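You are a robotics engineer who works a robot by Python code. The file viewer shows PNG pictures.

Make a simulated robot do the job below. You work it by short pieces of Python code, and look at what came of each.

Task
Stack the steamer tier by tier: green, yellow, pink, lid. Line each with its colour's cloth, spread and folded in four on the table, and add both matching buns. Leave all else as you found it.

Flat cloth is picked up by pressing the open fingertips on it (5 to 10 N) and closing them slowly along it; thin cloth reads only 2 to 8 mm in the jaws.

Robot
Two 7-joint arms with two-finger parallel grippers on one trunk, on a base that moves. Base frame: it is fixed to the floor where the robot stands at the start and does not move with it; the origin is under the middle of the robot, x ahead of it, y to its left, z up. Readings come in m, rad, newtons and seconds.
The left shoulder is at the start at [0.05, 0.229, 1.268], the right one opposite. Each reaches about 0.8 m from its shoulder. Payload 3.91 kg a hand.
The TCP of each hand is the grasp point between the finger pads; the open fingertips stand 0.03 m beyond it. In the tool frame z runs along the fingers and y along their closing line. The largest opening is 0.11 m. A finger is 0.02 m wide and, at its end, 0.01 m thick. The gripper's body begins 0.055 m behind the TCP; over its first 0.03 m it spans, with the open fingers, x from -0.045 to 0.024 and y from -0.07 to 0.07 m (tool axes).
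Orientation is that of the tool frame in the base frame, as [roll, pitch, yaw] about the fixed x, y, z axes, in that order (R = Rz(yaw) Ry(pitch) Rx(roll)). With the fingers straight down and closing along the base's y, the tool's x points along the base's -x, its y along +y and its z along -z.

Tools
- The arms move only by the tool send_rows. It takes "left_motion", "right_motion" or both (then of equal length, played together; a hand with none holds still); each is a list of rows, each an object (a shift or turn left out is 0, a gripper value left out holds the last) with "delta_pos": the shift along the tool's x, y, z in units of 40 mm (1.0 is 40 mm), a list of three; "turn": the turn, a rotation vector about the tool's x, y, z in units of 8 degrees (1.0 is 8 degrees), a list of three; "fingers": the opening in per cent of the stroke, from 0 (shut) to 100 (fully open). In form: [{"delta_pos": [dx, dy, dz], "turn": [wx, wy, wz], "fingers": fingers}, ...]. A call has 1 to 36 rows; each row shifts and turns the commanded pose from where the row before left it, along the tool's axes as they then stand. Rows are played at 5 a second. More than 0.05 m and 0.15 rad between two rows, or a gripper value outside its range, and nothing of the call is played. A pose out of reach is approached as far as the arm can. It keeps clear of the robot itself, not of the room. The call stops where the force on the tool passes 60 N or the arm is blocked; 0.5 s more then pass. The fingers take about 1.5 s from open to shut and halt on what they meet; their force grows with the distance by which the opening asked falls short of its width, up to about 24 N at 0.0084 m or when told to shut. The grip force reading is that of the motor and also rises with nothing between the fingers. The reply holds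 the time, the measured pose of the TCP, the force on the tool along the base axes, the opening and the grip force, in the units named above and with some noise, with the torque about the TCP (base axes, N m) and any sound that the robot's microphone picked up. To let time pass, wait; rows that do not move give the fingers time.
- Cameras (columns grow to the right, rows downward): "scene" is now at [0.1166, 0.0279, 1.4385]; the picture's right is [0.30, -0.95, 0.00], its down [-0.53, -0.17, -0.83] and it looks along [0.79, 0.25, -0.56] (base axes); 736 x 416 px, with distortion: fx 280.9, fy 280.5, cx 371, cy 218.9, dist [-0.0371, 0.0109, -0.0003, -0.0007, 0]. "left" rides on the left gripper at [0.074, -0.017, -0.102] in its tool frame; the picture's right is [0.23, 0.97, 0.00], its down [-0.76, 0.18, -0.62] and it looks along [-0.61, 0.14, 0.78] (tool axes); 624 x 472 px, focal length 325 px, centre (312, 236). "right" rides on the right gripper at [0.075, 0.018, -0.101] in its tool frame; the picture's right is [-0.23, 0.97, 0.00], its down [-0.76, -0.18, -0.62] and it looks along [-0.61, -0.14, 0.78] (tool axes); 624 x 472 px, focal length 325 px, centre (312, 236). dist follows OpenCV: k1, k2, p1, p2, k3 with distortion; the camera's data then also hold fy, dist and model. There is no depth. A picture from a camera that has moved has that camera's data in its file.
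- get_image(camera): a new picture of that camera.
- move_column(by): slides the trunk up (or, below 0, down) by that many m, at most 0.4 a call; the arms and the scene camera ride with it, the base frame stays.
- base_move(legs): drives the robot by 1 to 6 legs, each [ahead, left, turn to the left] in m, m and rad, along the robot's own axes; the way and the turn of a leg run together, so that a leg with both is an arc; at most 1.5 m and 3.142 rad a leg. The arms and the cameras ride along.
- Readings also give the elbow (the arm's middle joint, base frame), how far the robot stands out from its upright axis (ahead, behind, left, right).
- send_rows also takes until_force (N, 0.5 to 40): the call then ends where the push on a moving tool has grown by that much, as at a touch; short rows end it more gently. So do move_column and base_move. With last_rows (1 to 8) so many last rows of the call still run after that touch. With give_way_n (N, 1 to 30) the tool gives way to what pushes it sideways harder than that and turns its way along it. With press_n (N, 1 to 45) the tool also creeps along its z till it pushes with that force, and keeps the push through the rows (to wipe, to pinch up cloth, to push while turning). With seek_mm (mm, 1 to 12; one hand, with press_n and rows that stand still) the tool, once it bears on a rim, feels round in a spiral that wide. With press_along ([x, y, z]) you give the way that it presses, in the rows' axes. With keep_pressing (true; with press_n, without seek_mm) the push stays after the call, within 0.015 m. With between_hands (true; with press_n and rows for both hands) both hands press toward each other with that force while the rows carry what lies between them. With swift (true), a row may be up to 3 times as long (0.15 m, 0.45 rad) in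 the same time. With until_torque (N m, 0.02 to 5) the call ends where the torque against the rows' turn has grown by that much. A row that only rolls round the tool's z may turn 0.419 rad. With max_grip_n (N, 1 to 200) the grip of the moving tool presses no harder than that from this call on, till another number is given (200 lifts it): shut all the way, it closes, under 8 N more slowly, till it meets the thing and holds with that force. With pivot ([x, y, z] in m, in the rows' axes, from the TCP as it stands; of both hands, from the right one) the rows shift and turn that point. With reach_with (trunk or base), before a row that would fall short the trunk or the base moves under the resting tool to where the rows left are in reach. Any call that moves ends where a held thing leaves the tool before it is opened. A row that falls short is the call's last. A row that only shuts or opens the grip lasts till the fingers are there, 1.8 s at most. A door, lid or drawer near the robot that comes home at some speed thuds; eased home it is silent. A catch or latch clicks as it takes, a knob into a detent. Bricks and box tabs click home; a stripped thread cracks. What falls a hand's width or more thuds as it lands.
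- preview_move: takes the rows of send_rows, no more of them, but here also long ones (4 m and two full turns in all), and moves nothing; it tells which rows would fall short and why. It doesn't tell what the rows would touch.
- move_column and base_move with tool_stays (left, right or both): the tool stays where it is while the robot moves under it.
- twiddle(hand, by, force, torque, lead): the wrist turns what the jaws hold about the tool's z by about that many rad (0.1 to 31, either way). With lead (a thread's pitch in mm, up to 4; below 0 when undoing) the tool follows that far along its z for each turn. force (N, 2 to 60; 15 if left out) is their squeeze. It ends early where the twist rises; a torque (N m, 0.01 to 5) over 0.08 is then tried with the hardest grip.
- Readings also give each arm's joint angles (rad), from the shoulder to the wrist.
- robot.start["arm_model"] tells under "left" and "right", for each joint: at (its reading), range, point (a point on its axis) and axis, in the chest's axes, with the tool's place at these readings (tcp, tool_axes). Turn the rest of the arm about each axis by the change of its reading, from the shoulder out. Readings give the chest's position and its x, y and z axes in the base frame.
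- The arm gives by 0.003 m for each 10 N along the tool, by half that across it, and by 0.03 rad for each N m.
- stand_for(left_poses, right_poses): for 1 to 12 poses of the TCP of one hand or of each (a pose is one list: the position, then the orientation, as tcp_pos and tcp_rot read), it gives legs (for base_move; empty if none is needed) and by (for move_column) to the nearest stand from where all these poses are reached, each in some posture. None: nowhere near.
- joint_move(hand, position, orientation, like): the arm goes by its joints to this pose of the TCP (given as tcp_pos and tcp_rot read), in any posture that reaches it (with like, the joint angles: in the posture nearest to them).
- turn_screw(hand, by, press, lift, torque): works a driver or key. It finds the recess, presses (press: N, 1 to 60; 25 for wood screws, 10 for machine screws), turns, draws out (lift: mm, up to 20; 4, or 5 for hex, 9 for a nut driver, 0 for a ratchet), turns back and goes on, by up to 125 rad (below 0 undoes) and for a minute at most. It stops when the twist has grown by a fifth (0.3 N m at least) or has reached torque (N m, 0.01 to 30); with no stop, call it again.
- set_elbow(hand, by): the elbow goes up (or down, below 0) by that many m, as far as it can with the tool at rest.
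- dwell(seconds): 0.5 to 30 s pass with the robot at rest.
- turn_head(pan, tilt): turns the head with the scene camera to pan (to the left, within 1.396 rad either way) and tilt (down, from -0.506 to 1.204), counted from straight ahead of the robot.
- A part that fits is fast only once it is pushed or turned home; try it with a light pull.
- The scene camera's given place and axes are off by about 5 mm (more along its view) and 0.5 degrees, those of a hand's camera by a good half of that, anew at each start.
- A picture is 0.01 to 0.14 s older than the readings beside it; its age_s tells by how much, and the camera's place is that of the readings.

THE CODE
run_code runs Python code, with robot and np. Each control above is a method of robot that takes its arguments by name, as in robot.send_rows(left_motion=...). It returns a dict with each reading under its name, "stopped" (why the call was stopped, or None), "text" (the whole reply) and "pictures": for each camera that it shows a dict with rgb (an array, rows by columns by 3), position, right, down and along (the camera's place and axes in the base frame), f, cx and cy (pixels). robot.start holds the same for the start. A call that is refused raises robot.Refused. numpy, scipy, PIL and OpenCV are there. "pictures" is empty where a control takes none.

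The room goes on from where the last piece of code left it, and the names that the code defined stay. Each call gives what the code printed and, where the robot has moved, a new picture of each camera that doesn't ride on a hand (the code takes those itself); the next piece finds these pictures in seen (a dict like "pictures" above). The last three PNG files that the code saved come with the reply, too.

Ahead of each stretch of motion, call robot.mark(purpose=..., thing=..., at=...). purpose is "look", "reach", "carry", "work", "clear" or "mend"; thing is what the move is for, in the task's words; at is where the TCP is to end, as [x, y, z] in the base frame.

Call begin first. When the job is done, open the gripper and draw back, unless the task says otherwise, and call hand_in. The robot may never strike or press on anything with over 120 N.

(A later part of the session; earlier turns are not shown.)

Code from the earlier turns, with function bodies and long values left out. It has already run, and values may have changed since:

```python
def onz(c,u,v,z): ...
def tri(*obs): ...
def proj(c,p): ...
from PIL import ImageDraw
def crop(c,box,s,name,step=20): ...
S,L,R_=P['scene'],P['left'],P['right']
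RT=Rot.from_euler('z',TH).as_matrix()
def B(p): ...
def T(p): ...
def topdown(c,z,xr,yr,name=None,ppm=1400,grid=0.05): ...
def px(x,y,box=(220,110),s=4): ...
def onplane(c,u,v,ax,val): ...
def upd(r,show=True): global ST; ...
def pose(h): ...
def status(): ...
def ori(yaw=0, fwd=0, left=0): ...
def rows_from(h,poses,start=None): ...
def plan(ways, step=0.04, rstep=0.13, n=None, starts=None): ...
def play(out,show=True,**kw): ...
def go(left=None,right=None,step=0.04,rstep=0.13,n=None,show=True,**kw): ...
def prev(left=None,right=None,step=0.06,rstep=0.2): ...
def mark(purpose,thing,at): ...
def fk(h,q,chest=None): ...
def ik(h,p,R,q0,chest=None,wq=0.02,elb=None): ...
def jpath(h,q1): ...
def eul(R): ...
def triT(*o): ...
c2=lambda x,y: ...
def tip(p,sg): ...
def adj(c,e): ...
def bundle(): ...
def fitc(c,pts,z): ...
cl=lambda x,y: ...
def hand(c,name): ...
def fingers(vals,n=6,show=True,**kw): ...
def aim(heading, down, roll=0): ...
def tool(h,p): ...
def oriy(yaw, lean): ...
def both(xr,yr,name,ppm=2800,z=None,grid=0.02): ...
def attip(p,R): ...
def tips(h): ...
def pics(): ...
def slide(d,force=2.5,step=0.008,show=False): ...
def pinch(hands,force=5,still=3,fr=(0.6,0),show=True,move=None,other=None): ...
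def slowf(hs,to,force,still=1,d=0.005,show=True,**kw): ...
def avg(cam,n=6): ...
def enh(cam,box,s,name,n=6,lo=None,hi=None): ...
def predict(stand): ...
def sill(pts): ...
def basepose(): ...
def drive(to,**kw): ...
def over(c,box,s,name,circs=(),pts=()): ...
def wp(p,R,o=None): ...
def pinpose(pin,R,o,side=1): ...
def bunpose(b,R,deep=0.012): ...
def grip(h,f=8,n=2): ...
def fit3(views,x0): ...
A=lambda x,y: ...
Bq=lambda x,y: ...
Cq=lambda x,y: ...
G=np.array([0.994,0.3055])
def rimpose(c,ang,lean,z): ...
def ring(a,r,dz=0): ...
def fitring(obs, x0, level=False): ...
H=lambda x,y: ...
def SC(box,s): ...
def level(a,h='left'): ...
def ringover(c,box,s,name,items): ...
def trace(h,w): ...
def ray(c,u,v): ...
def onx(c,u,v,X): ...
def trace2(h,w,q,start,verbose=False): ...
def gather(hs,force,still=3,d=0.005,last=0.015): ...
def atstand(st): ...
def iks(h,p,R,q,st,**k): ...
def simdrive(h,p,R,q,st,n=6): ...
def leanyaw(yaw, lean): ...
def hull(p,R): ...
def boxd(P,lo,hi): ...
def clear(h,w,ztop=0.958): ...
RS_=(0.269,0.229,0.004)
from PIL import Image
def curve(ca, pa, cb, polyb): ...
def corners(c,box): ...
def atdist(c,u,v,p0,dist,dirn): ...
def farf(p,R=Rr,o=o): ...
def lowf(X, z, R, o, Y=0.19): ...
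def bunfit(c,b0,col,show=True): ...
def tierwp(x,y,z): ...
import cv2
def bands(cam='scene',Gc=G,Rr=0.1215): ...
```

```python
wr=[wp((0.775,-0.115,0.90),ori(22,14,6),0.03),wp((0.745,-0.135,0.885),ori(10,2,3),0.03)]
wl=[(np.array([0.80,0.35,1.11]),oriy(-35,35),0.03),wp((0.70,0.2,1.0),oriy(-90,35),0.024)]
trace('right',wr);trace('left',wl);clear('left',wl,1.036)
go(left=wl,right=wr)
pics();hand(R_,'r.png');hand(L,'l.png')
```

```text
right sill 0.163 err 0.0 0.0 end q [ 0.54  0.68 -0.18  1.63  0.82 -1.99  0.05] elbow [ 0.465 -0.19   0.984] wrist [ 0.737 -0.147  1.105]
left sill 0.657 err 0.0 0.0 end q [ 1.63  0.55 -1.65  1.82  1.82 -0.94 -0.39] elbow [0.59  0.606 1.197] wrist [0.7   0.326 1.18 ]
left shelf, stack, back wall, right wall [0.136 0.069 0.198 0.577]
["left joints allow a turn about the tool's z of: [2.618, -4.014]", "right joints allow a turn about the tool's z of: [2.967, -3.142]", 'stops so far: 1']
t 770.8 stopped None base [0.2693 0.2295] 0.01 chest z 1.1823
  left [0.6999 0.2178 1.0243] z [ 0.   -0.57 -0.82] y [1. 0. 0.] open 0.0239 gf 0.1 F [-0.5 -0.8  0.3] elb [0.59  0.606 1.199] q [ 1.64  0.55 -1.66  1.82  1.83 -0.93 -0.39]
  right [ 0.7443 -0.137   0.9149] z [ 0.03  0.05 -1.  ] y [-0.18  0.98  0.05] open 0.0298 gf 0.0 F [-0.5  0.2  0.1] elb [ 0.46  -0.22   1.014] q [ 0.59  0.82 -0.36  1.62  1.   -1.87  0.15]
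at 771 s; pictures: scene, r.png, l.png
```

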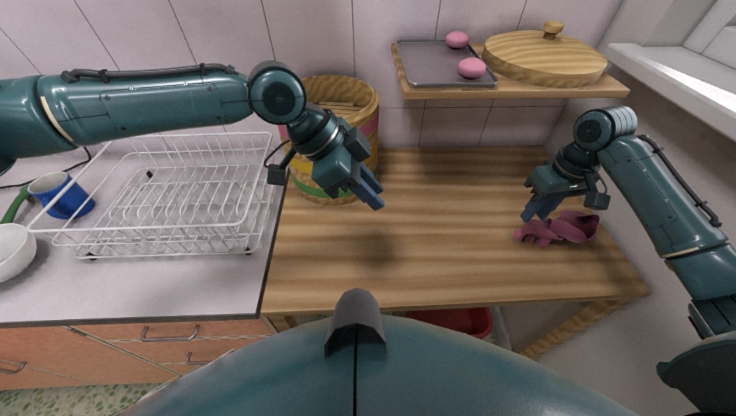

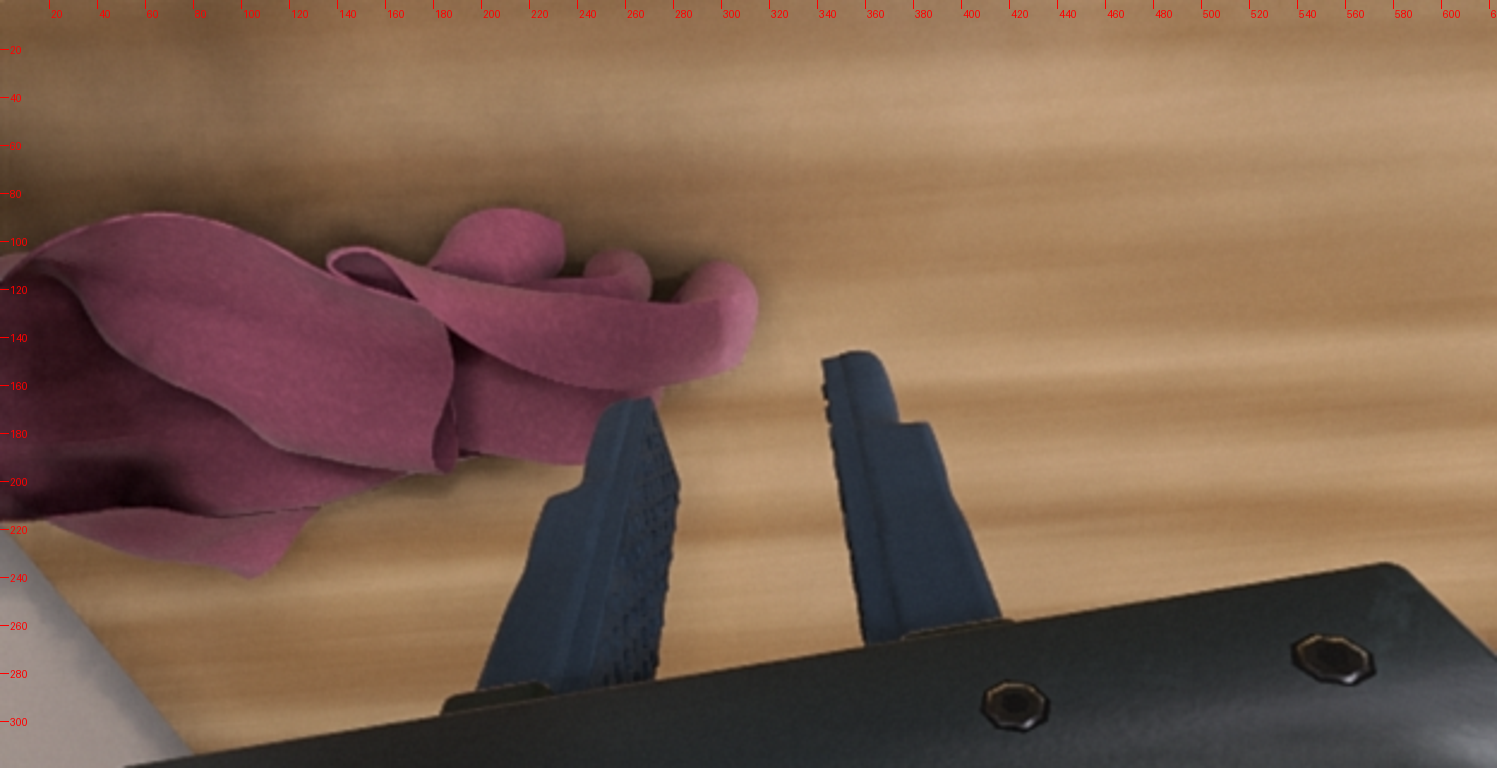

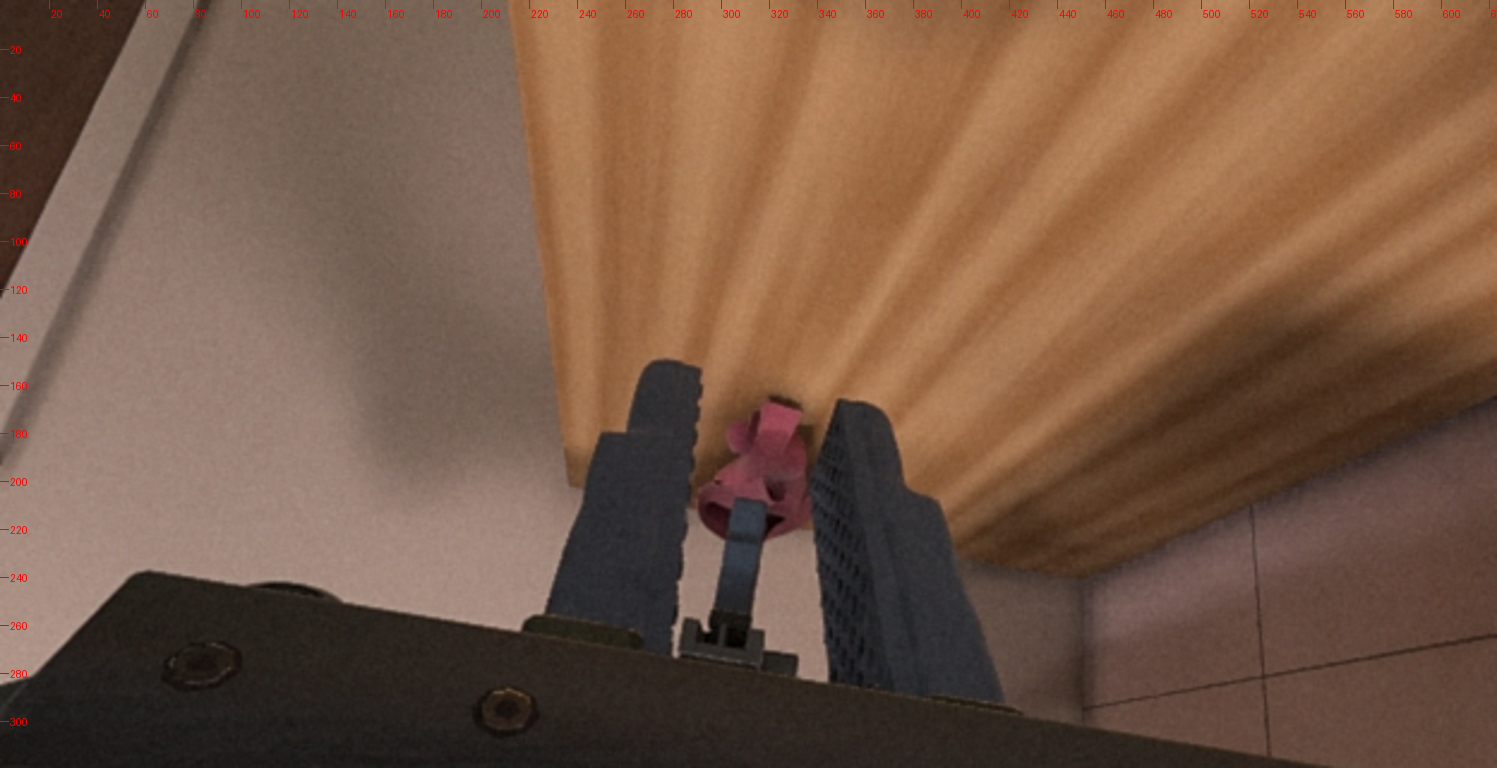

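```python
enh('right',(120,70,330,210),6.5,'r.png',n=10,lo=12,hi=110);enh('left',(285,155,345,230),13,'l.png',n=12,lo=15,hi=110)
for uv in [(302,108),(314,130),(300,153),(257,104),(210,87),(140,108)]: print(uv,T(onz(R_,*uv,0.81)).round(3))
```

```text
(302, 108) [ 0.737 -0.135  0.81 ]
(314, 130) [ 0.752 -0.128  0.81 ]
(300, 153) [ 0.767 -0.138  0.81 ]
(257, 104) [ 0.733 -0.162  0.81 ]
(210, 87) [ 0.722 -0.187  0.81 ]
(140, 108) [ 0.731 -0.232  0.81 ]
at 771 s; pictures: r.png, l.png
```

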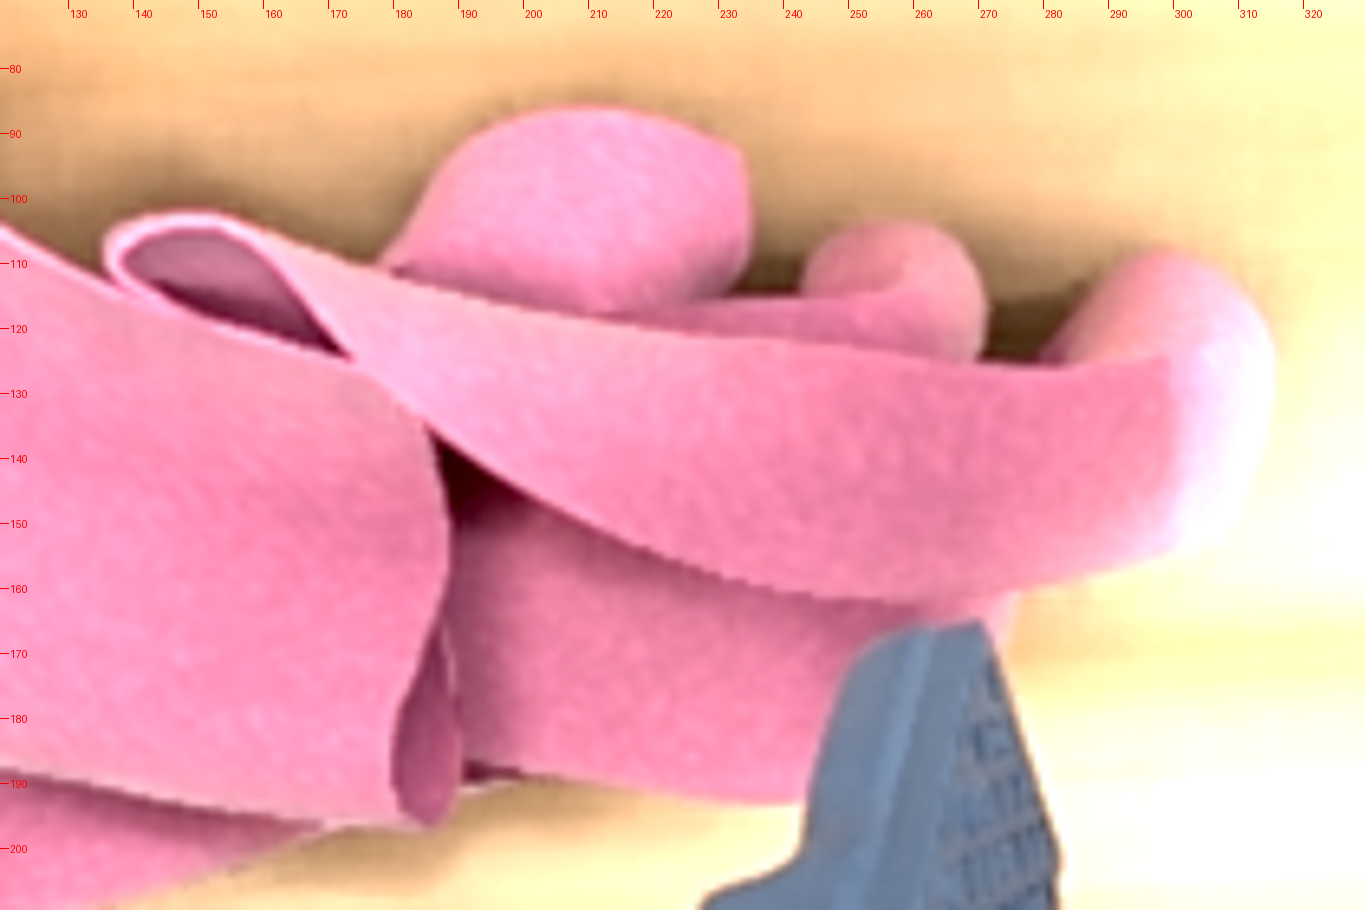

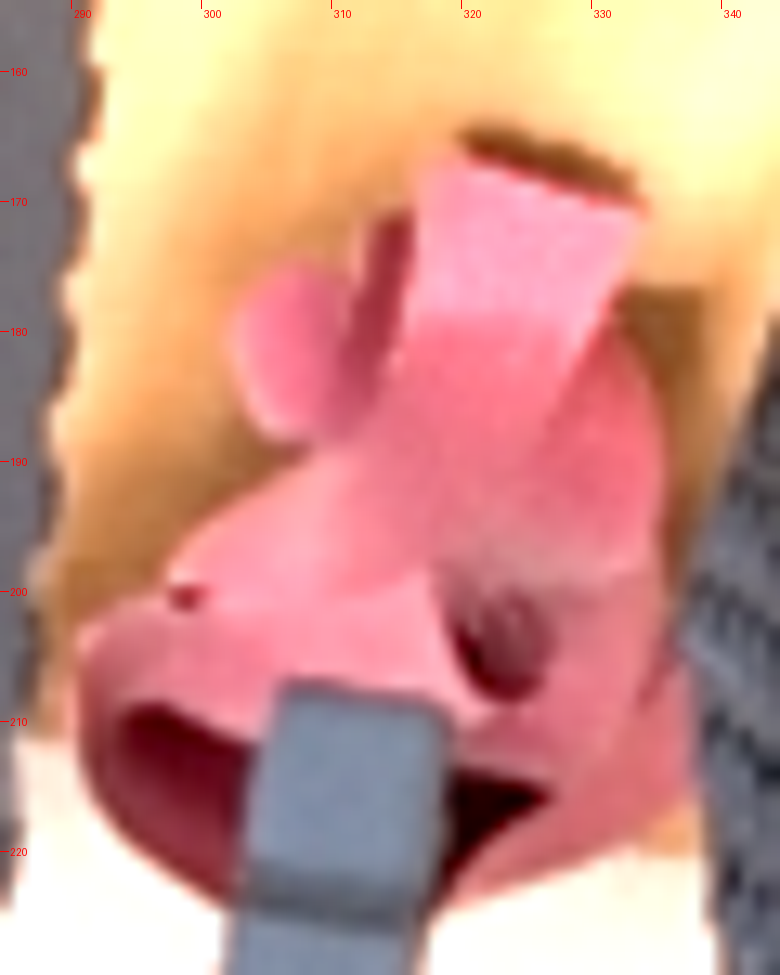

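```python
print(triT((R_,299,124),(L,317,179)),triT((R_,300,153),(L,331,180)))
Rr=ori(5,2,5)
tp=np.array([0.752,-0.137,0.804])
mark('reach','pink cloth',attip(tp,Rr))
trace('right',[wp(tp,Rr,0.03)])
go(right=[wp(tp+[0,0,0.02],Rr,0.03)],step=0.025,show=False)
go(right=[wp(tp,Rr,0.03)],step=0.008,until_force=3,show=False)
upd(robot.send_rows(right_motion=[{'delta_pos':[0.003,0,0],'fingers':19},{'delta_pos':[-0.003,0,0],'fingers':13},{'fingers':0}],max_grip_n=200))
pics();hand(R_,'r.png')
```

```text
(array([ 0.7459, -0.1374,  0.8235]), [0.0039, 0.0039]) (array([ 0.7684, -0.1383,  0.8188]), [0.0052, 0.0052])
right sill 0.131 err 0.0 0.0 end q [ 0.5   0.76 -0.38  1.48  0.93 -1.67  0.14] elbow [ 0.45  -0.206  0.989] wrist [ 0.744 -0.156  1.023]
["right joints allow a turn about the tool's z of: [3.142, -3.316]", 'stops so far: 1']
["right joints allow a turn about the tool's z of: [4.014, -3.316]", 'stops so far: 1', "stopped in row 4 (right hand): the force on the tool changed by as much as was asked; the commanded pose now lies on the row's line, as far along as the tool got"]
t 775.4 stopped None base [0.2693 0.2295] 0.01 chest z 1.1826
  left [0.6998 0.2182 1.0245] z [ 0.   -0.57 -0.82] y [1. 0. 0.] open 0.0239 gf 0.1 F [-0.5 -0.5  0.3] elb [0.59  0.606 1.199] q [ 1.64  0.55 -1.66  1.82  1.83 -0.93 -0.39]
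  right [ 0.751  -0.1393  0.836 ] z [ 0.04  0.08 -1.  ] y [-0.09  0.99  0.08] open 0.0027 gf 23.7 F [-0.8 -0.   1.8] elb [ 0.45  -0.214  0.999] q [ 0.52  0.8  -0.44  1.48  0.97 -1.64  0.17]
at 775 s; pictures: scene, r.png
```

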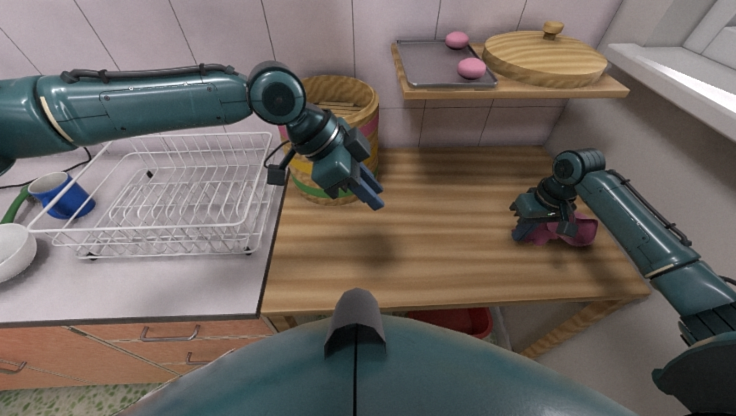

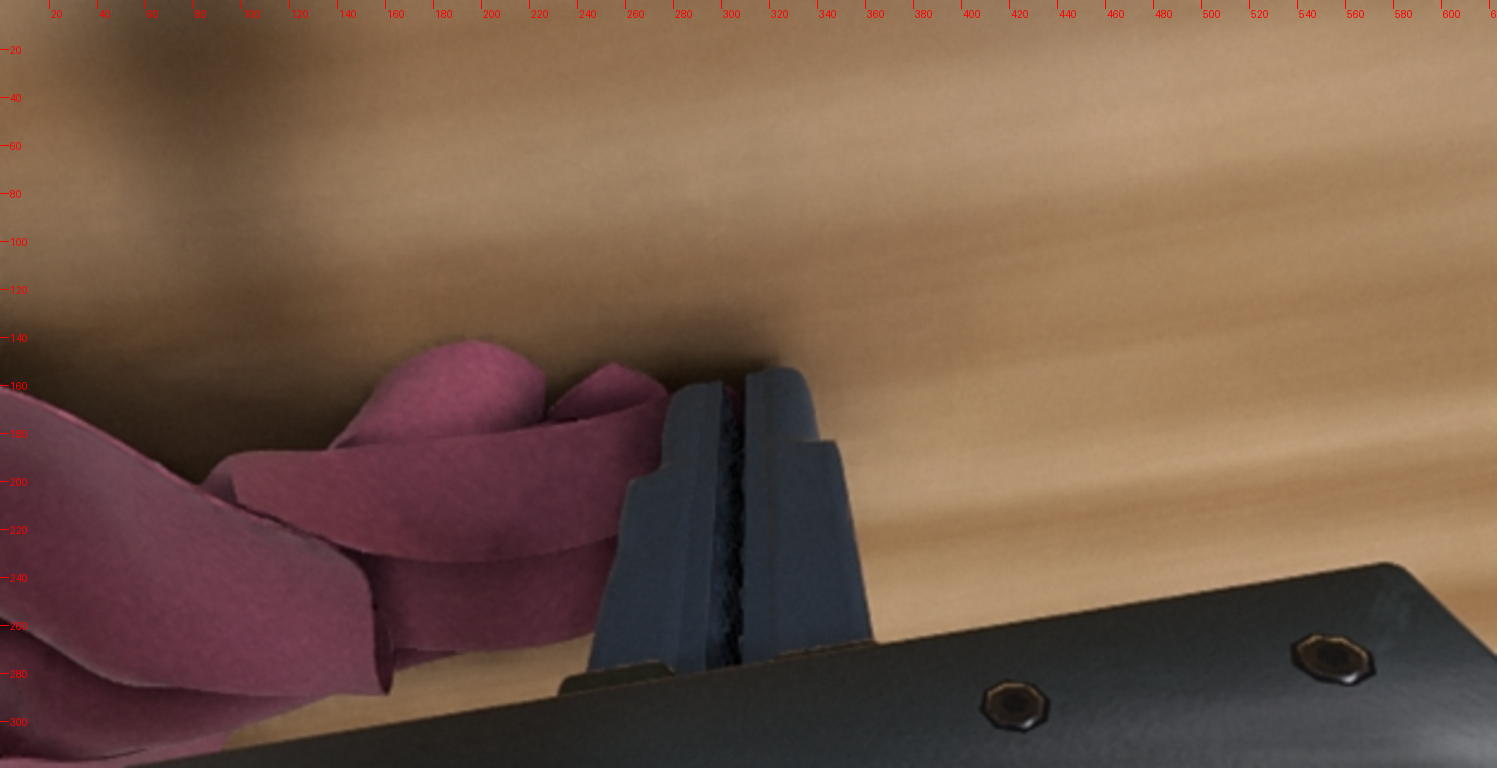

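```python
status()
pics()
hand(R_,'r.png'); hand(L,'l.png')
from PIL import Image
Image.fromarray(S['rgb']).resize((1472,832)).save('s.png')
```

```text
t 775.4 stopped None base [0.2693 0.2295] 0.01 chest z 1.1826
  left [0.6998 0.2182 1.0245] z [ 0.   -0.57 -0.82] y [1. 0. 0.] open 0.0239 gf 0.1 F [-0.5 -0.5  0.3] elb [0.59  0.606 1.199] q [ 1.64  0.55 -1.66  1.82  1.83 -0.93 -0.39]
  right [ 0.751  -0.1393  0.836 ] z [ 0.04  0.08 -1.  ] y [-0.09  0.99  0.08] open 0.0027 gf 23.7 F [-0.8 -0.   1.8] elb [ 0.45  -0.214  0.999] q [ 0.52  0.8  -0.44  1.48  0.97 -1.64  0.17]
at 775 s; pictures: r.png, l.png, s.png
```

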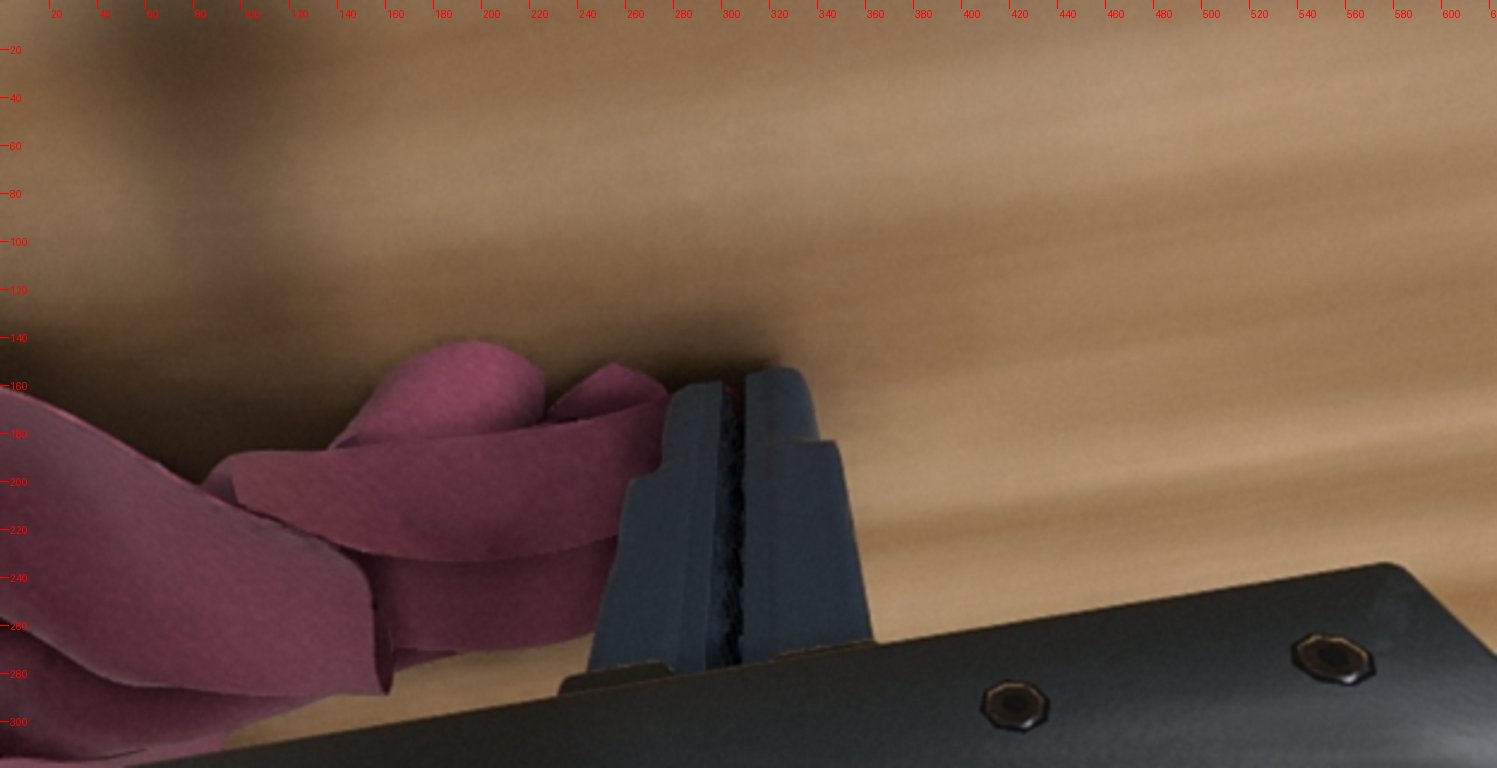

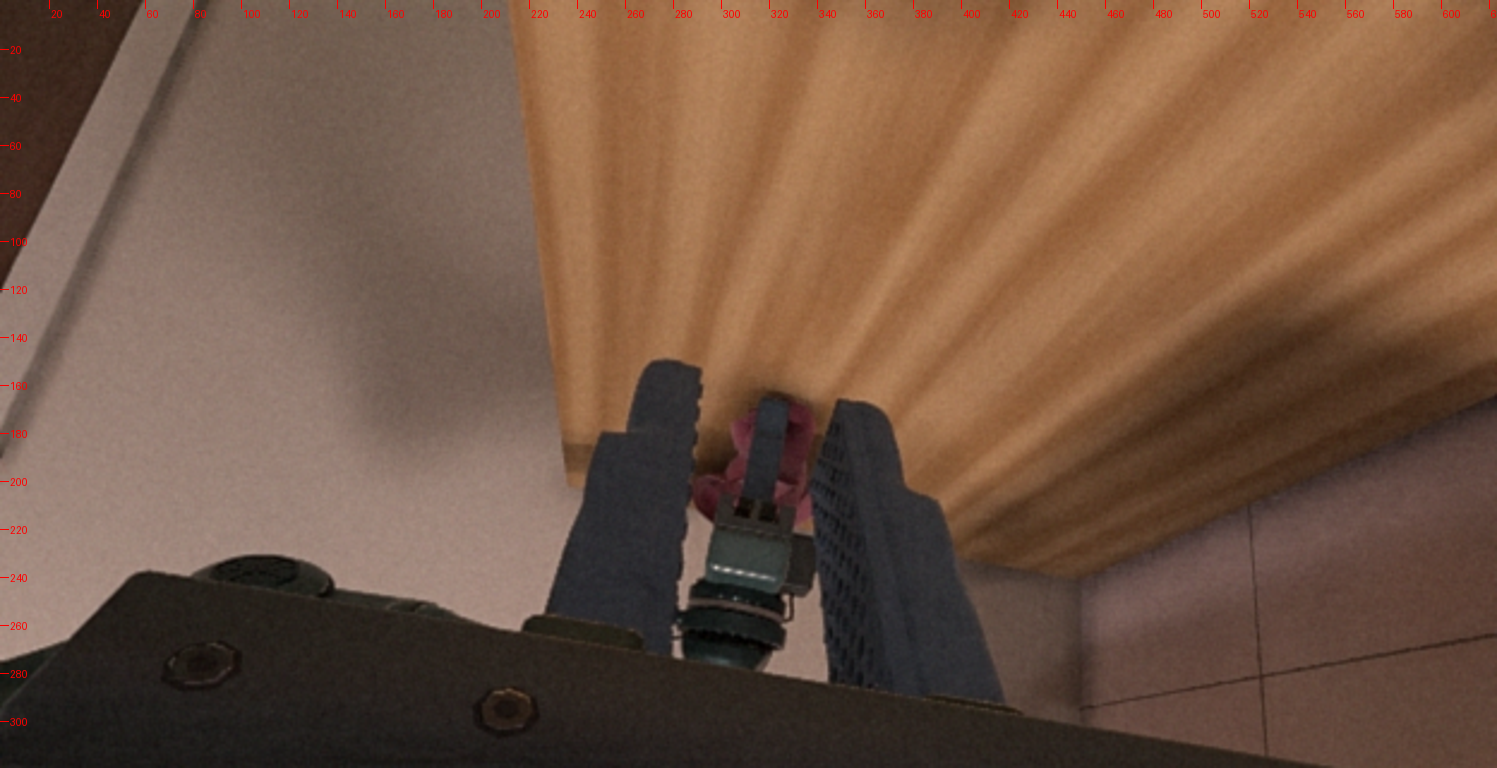

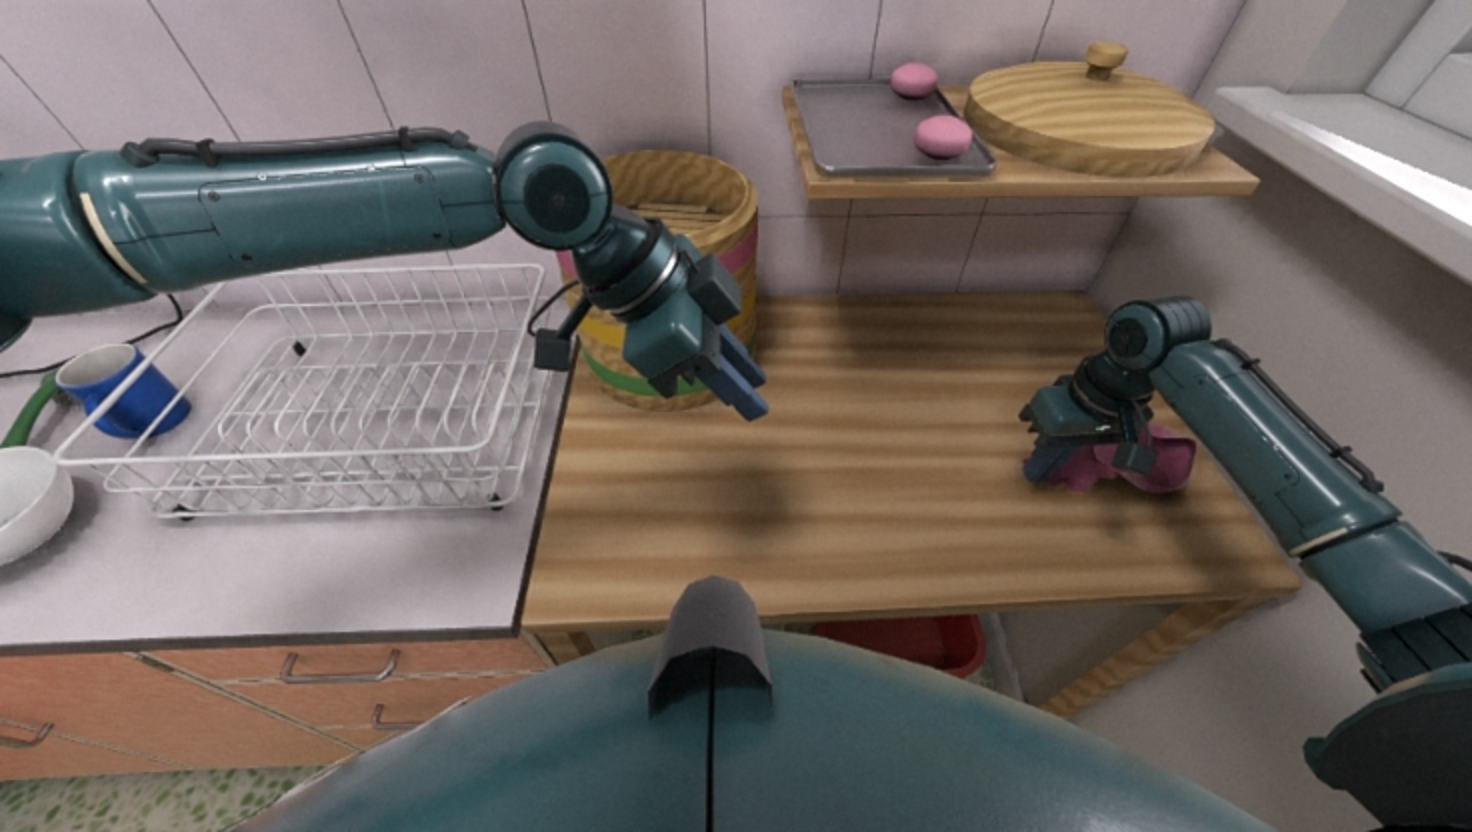

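```python
wr=[wp((0.745,-0.09,0.87),ori(25,2,15)),wp((0.72,0.0,0.98),ori(60,2,32)),wp((0.69,0.10,1.11),aim(90,45)),wp((0.66,0.17,1.22),aim(90,40))]
trace('right',wr)
for k in range(1,5): trace('right',wr[:k])
print(tips('right'),tips('left'))
```

```text
right sill 0.125 err 0.0 0.0 end q [ 1.19  0.43 -0.33  1.92  1.77 -1.82 -0.16] elbow [ 0.594 -0.12   1.094] wrist [0.66  0.001 1.361]
right sill 0.129 err 0.0 0.0 end q [ 0.56  0.83 -0.39  1.61  1.18 -1.73 -0.07] elbow [ 0.455 -0.22   1.01 ] wrist [ 0.737 -0.147  1.082]
right sill 0.125 err 0.0 0.0 end q [ 0.64  0.79 -0.28  1.81  1.5  -1.81 -0.4 ] elbow [ 0.472 -0.213  1.015] wrist [ 0.713 -0.117  1.166]
right sill 0.125 err 0.0 0.0 end q [ 0.88  0.61 -0.27  1.92  1.71 -1.84 -0.5 ] elbow [ 0.535 -0.169  1.034] wrist [ 0.69  -0.056  1.266]
right sill 0.125 err 0.0 0.0 end q [ 1.19  0.43 -0.33  1.92  1.77 -1.82 -0.16] elbow [ 0.594 -0.12   1.094] wrist [0.66  0.001 1.361]
[ 0.7521 -0.1368  0.8061] [0.6999 0.201  0.9999]
at 775 s; pictures: none, as the robot has not moved
```

```python
wr=[wp((0.745,-0.08,0.87),ori(25,2,15)),wp((0.72,0.02,0.98),ori(60,2,32)),wp((0.69,0.11,1.11),aim(90,45)),wp((0.66,0.15,1.24),aim(90,42))]
wl=[wp((0.69,0.23,1.0),oriy(-90,42)),wp((0.67,0.27,1.0),aim(-90,30)),wp((0.65,0.30,1.0),aim(-80,15)),wp((0.63,0.30,1.0),aim(-72,0))]
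trace('left',wl)
mark('carry','pink cloth',wr[-1][0])
upd(robot.set_elbow(hand='right',by=-0.05))
trace('right',wr)
prev(left=wl,right=wr)
```

```text
left sill 0.684 err 0.0 0.0 end q [ 0.28  1.13 -0.82  2.21  2.8  -0.37 -1.89] elbow [0.367 0.733 1.046] wrist [0.562 0.509 1.   ]
t 776.5 stopped None base [0.2693 0.2295] 0.01 chest z 1.1832
  left [0.7    0.2183 1.0245] z [ 0.   -0.57 -0.82] y [1. 0. 0.] open 0.0239 gf 0.1 F [-0.4 -0.6  0.1] elb [0.59  0.606 1.199] q [ 1.64  0.55 -1.66  1.82  1.83 -0.93 -0.39]
  right [ 0.7508 -0.1393  0.8356] z [ 0.04  0.09 -1.  ] y [-0.09  0.99  0.08] open 0.0027 gf 24.3 F [-0.4  0.4  2.1] elb [ 0.453 -0.155  0.949] q [ 0.43  0.54 -0.08  1.48  0.64 -1.84 -0.03]
right sill 0.181 err 0.0 0.0 end q [ 1.23  0.36 -0.23  1.87  1.76 -1.99 -0.13] elbow [ 0.605 -0.1    1.105] wrist [ 0.66  -0.013  1.387]
every row is in reach
at 776 s; pictures: scene
```

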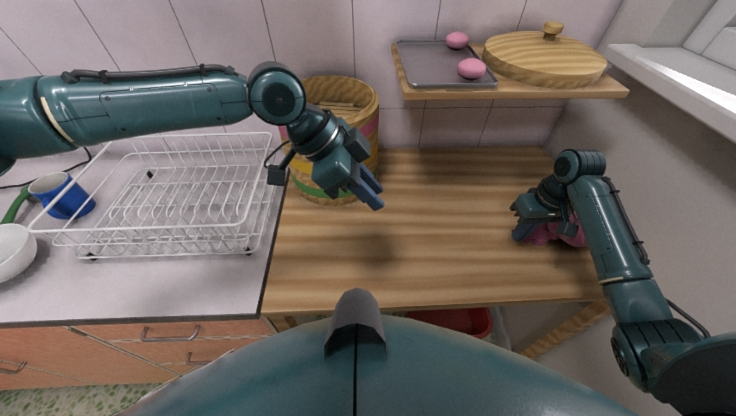

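```python
go(left=wl,right=wr,step=0.035)
pics()
hand(L,'l.png');hand(R_,'r.png')
crop(S,(300,0,520,260),4,'s.png',20)
```

```text
["left joints allow a turn about the tool's z of: [1.92, -4.887]", "right joints allow a turn about the tool's z of: [3.491, -2.793]", 'stops so far: 1']
t 780.6 stopped None base [0.2693 0.2295] 0.01 chest z 1.1823
  left [0.621  0.3287 1.    ] z [ 0.31 -0.95  0.  ] y [0.95 0.31 0.  ] open 0.0239 gf 0.0 F [-0.4 -0.8  1.6] elb [0.36  0.728 1.034] q [ 0.2   1.09 -0.73  2.21  2.66 -0.39 -1.77]
  right [0.6609 0.1284 1.2602] z [ 0.    0.74 -0.67] y [-1.  0.  0.] open 0.0027 gf 24.5 F [-0.3 -0.  -0.5] elb [ 0.582 -0.164  1.14 ] q [ 1.34  0.6  -0.49  1.86  1.93 -1.73 -0.21]
at 781 s; pictures: scene, l.png, r.png, s.png
```

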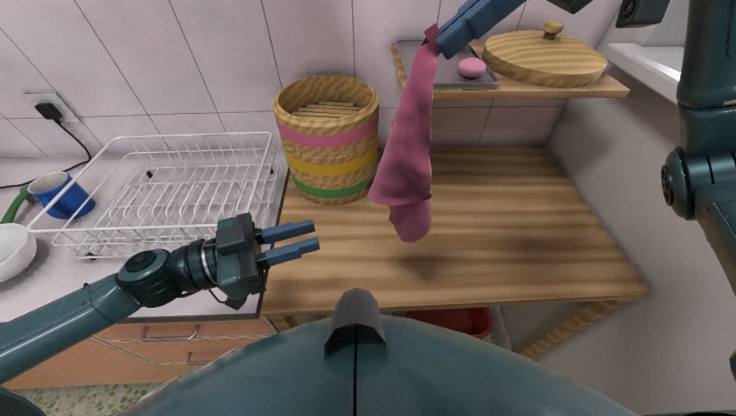

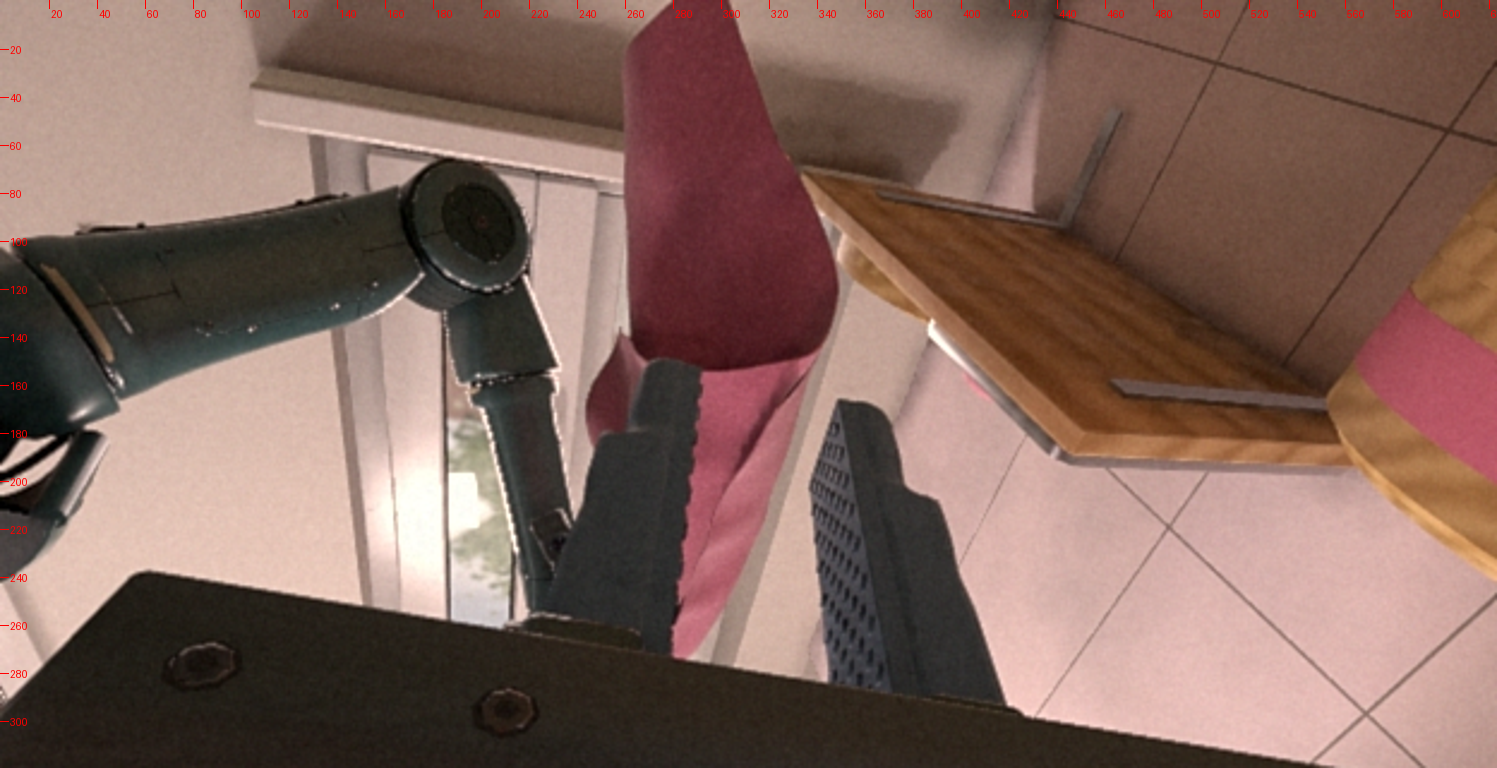

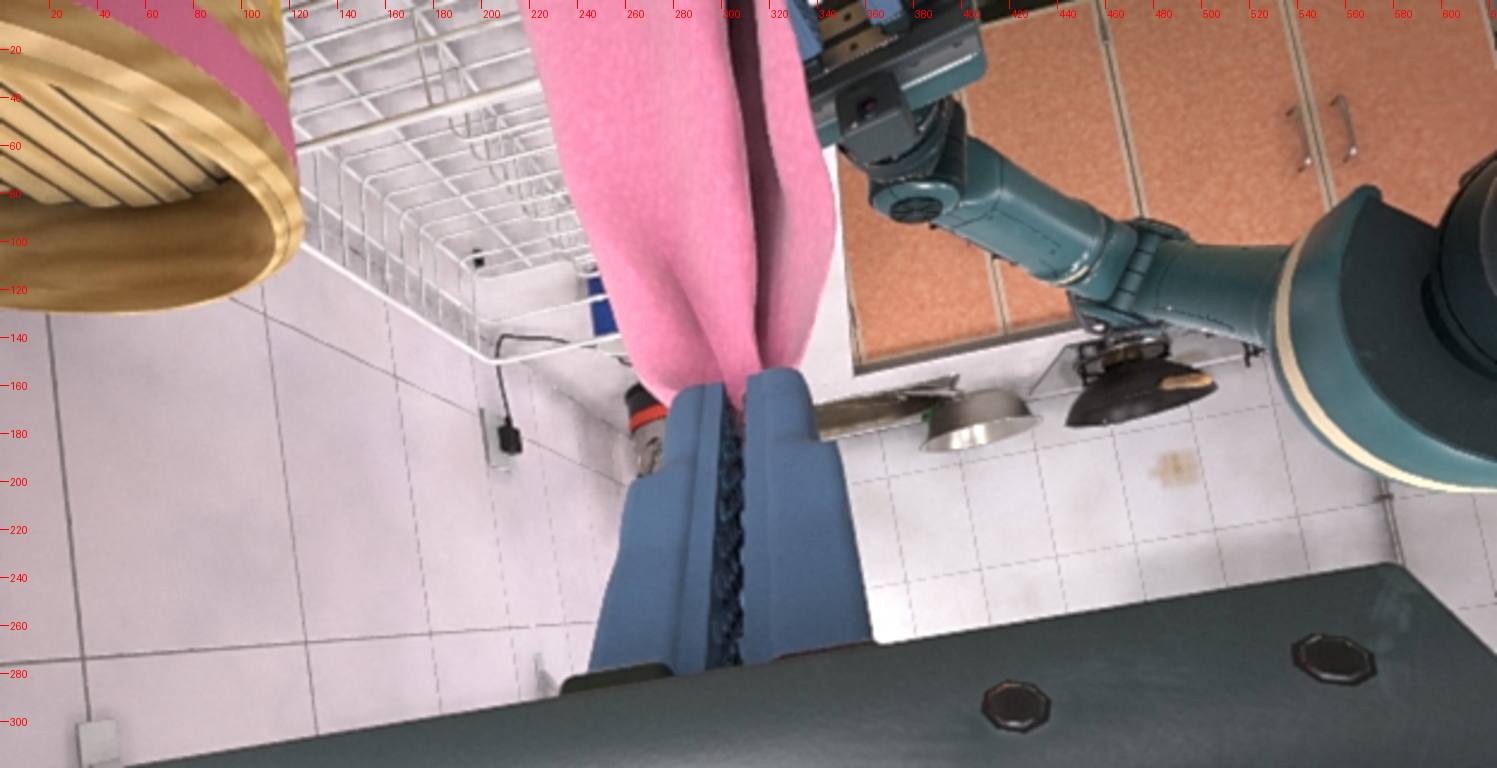

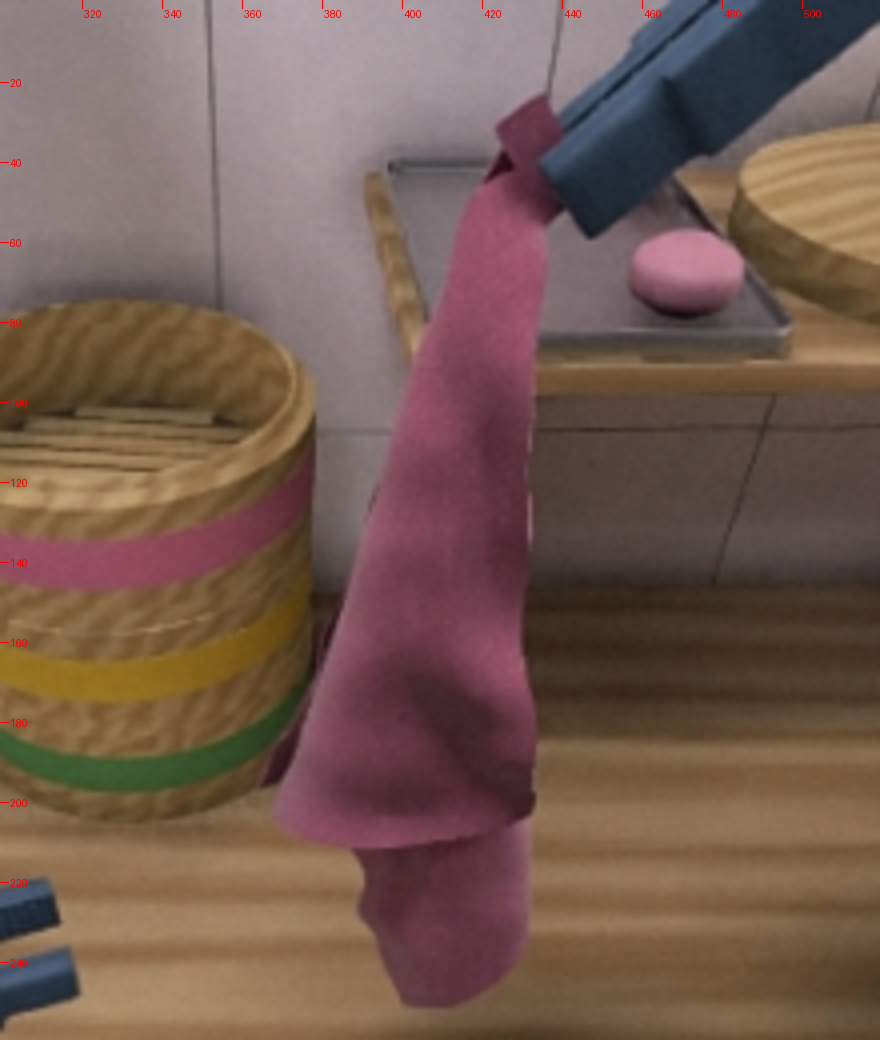

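```python
enh('scene',(350,150,460,260),9,'s.png')
enh('left',(220,0,380,290),4,'l.png')
enh('scene',(395,10,475,80),12,'s2.png')
```

```text
at 784 s; pictures: s.png, l.png, s2.png
```

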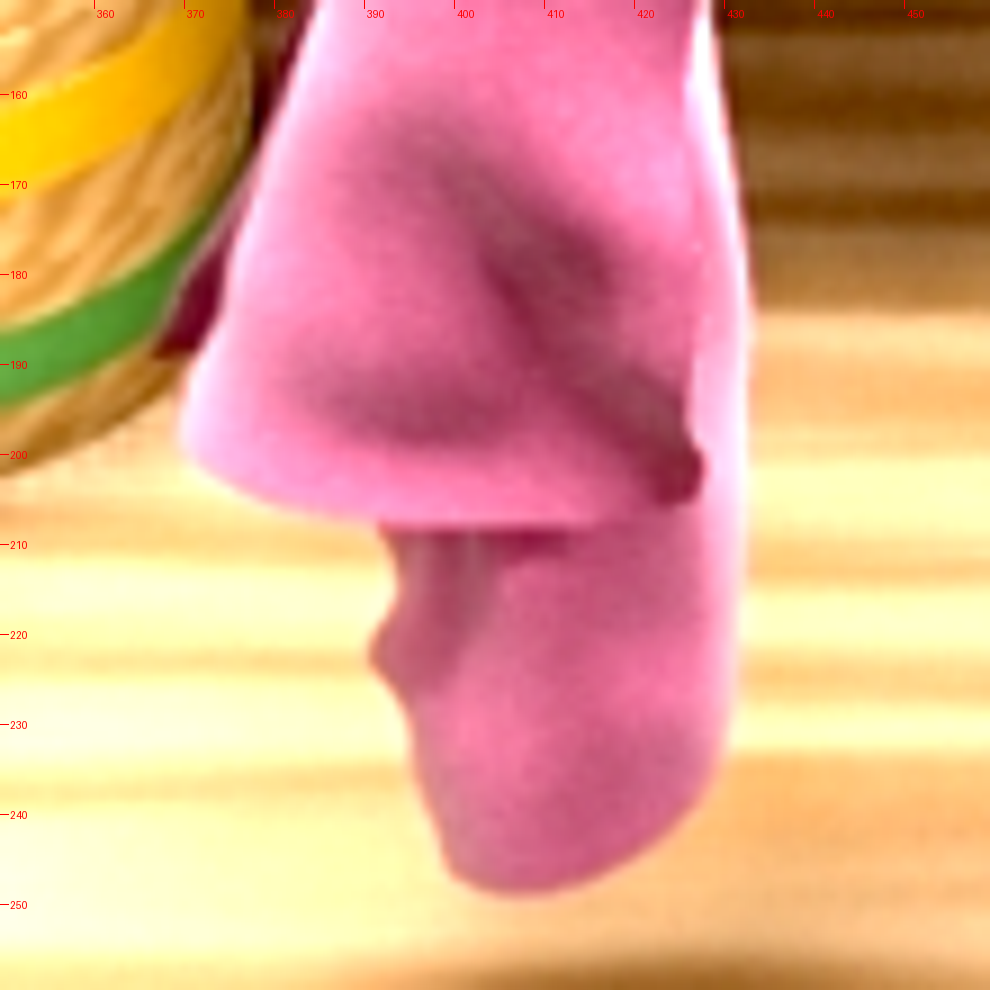

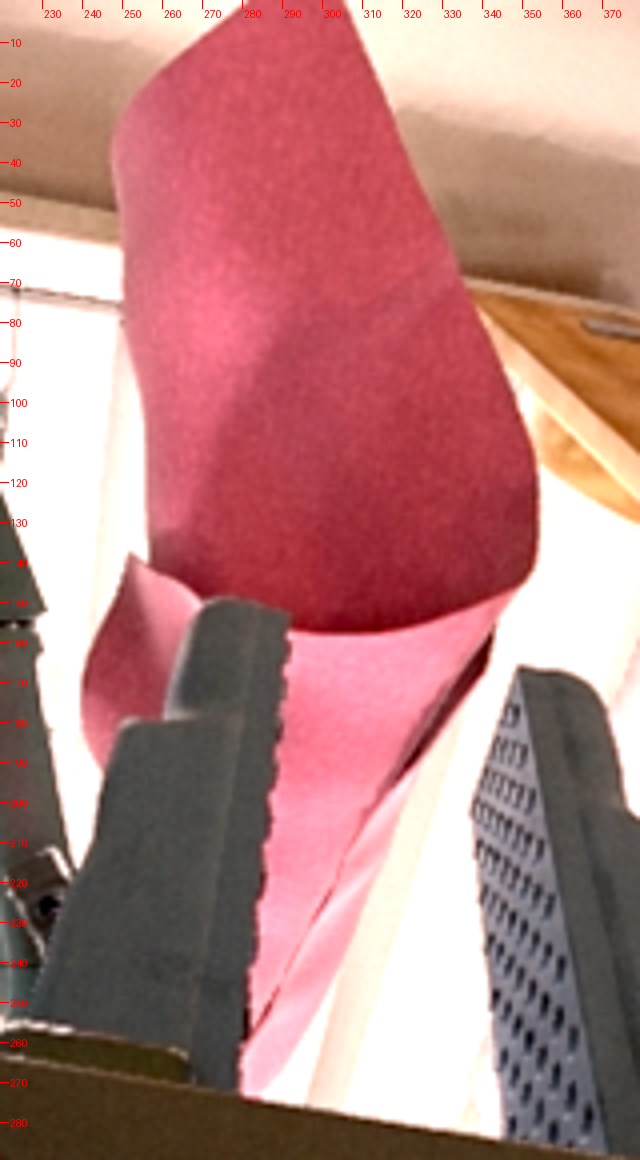

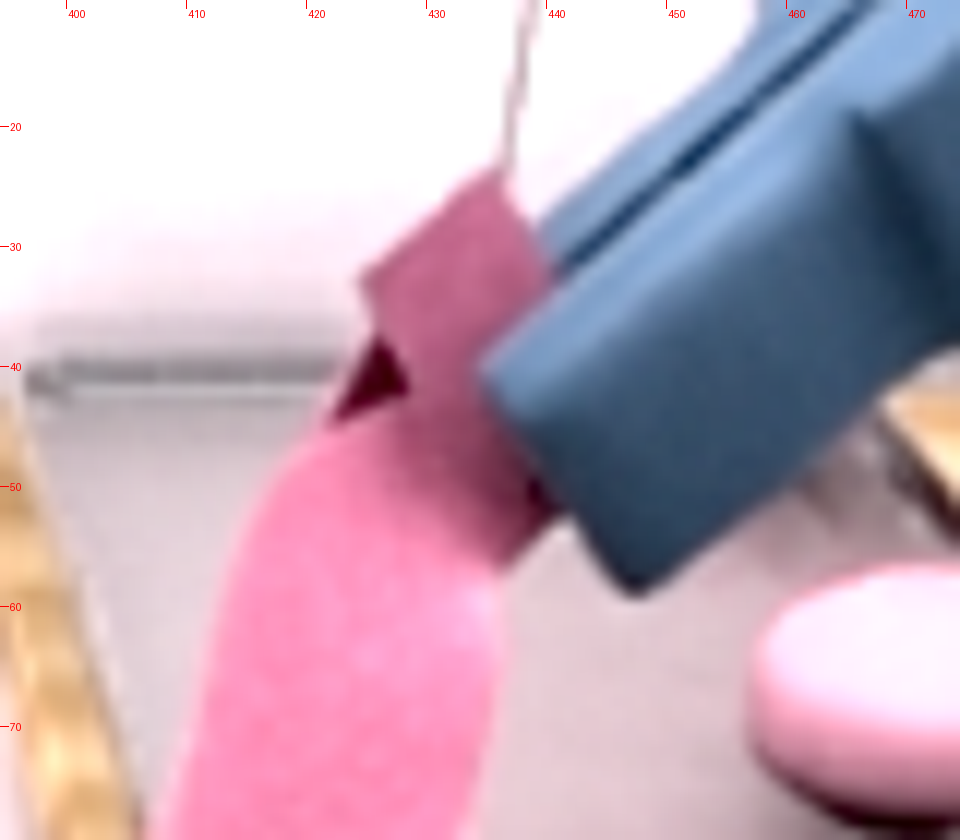

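```python
import time
time.sleep(2)
pics()
crop(S,(350,150,460,260),9,'s.png',10)
crop(L,(220,0,380,290),4,'l.png',10)
print(tips('right'))
print(triT((S,426,205),(L,252,138)))
print(triT((S,367,189),(L,350,146)))
print(triT((S,402,249),(L,297,-8)))
```

```text
[0.661  0.1506 1.24  ]
(array([0.6331, 0.14  , 1.0518]), [0.0017, 0.0017])
(array([0.6942, 0.2166, 1.0212]), [0.0033, 0.0033])
(array([0.6434, 0.1627, 0.9357]), [0.0044, 0.0044])
at 784 s; pictures: s.png, l.png
```

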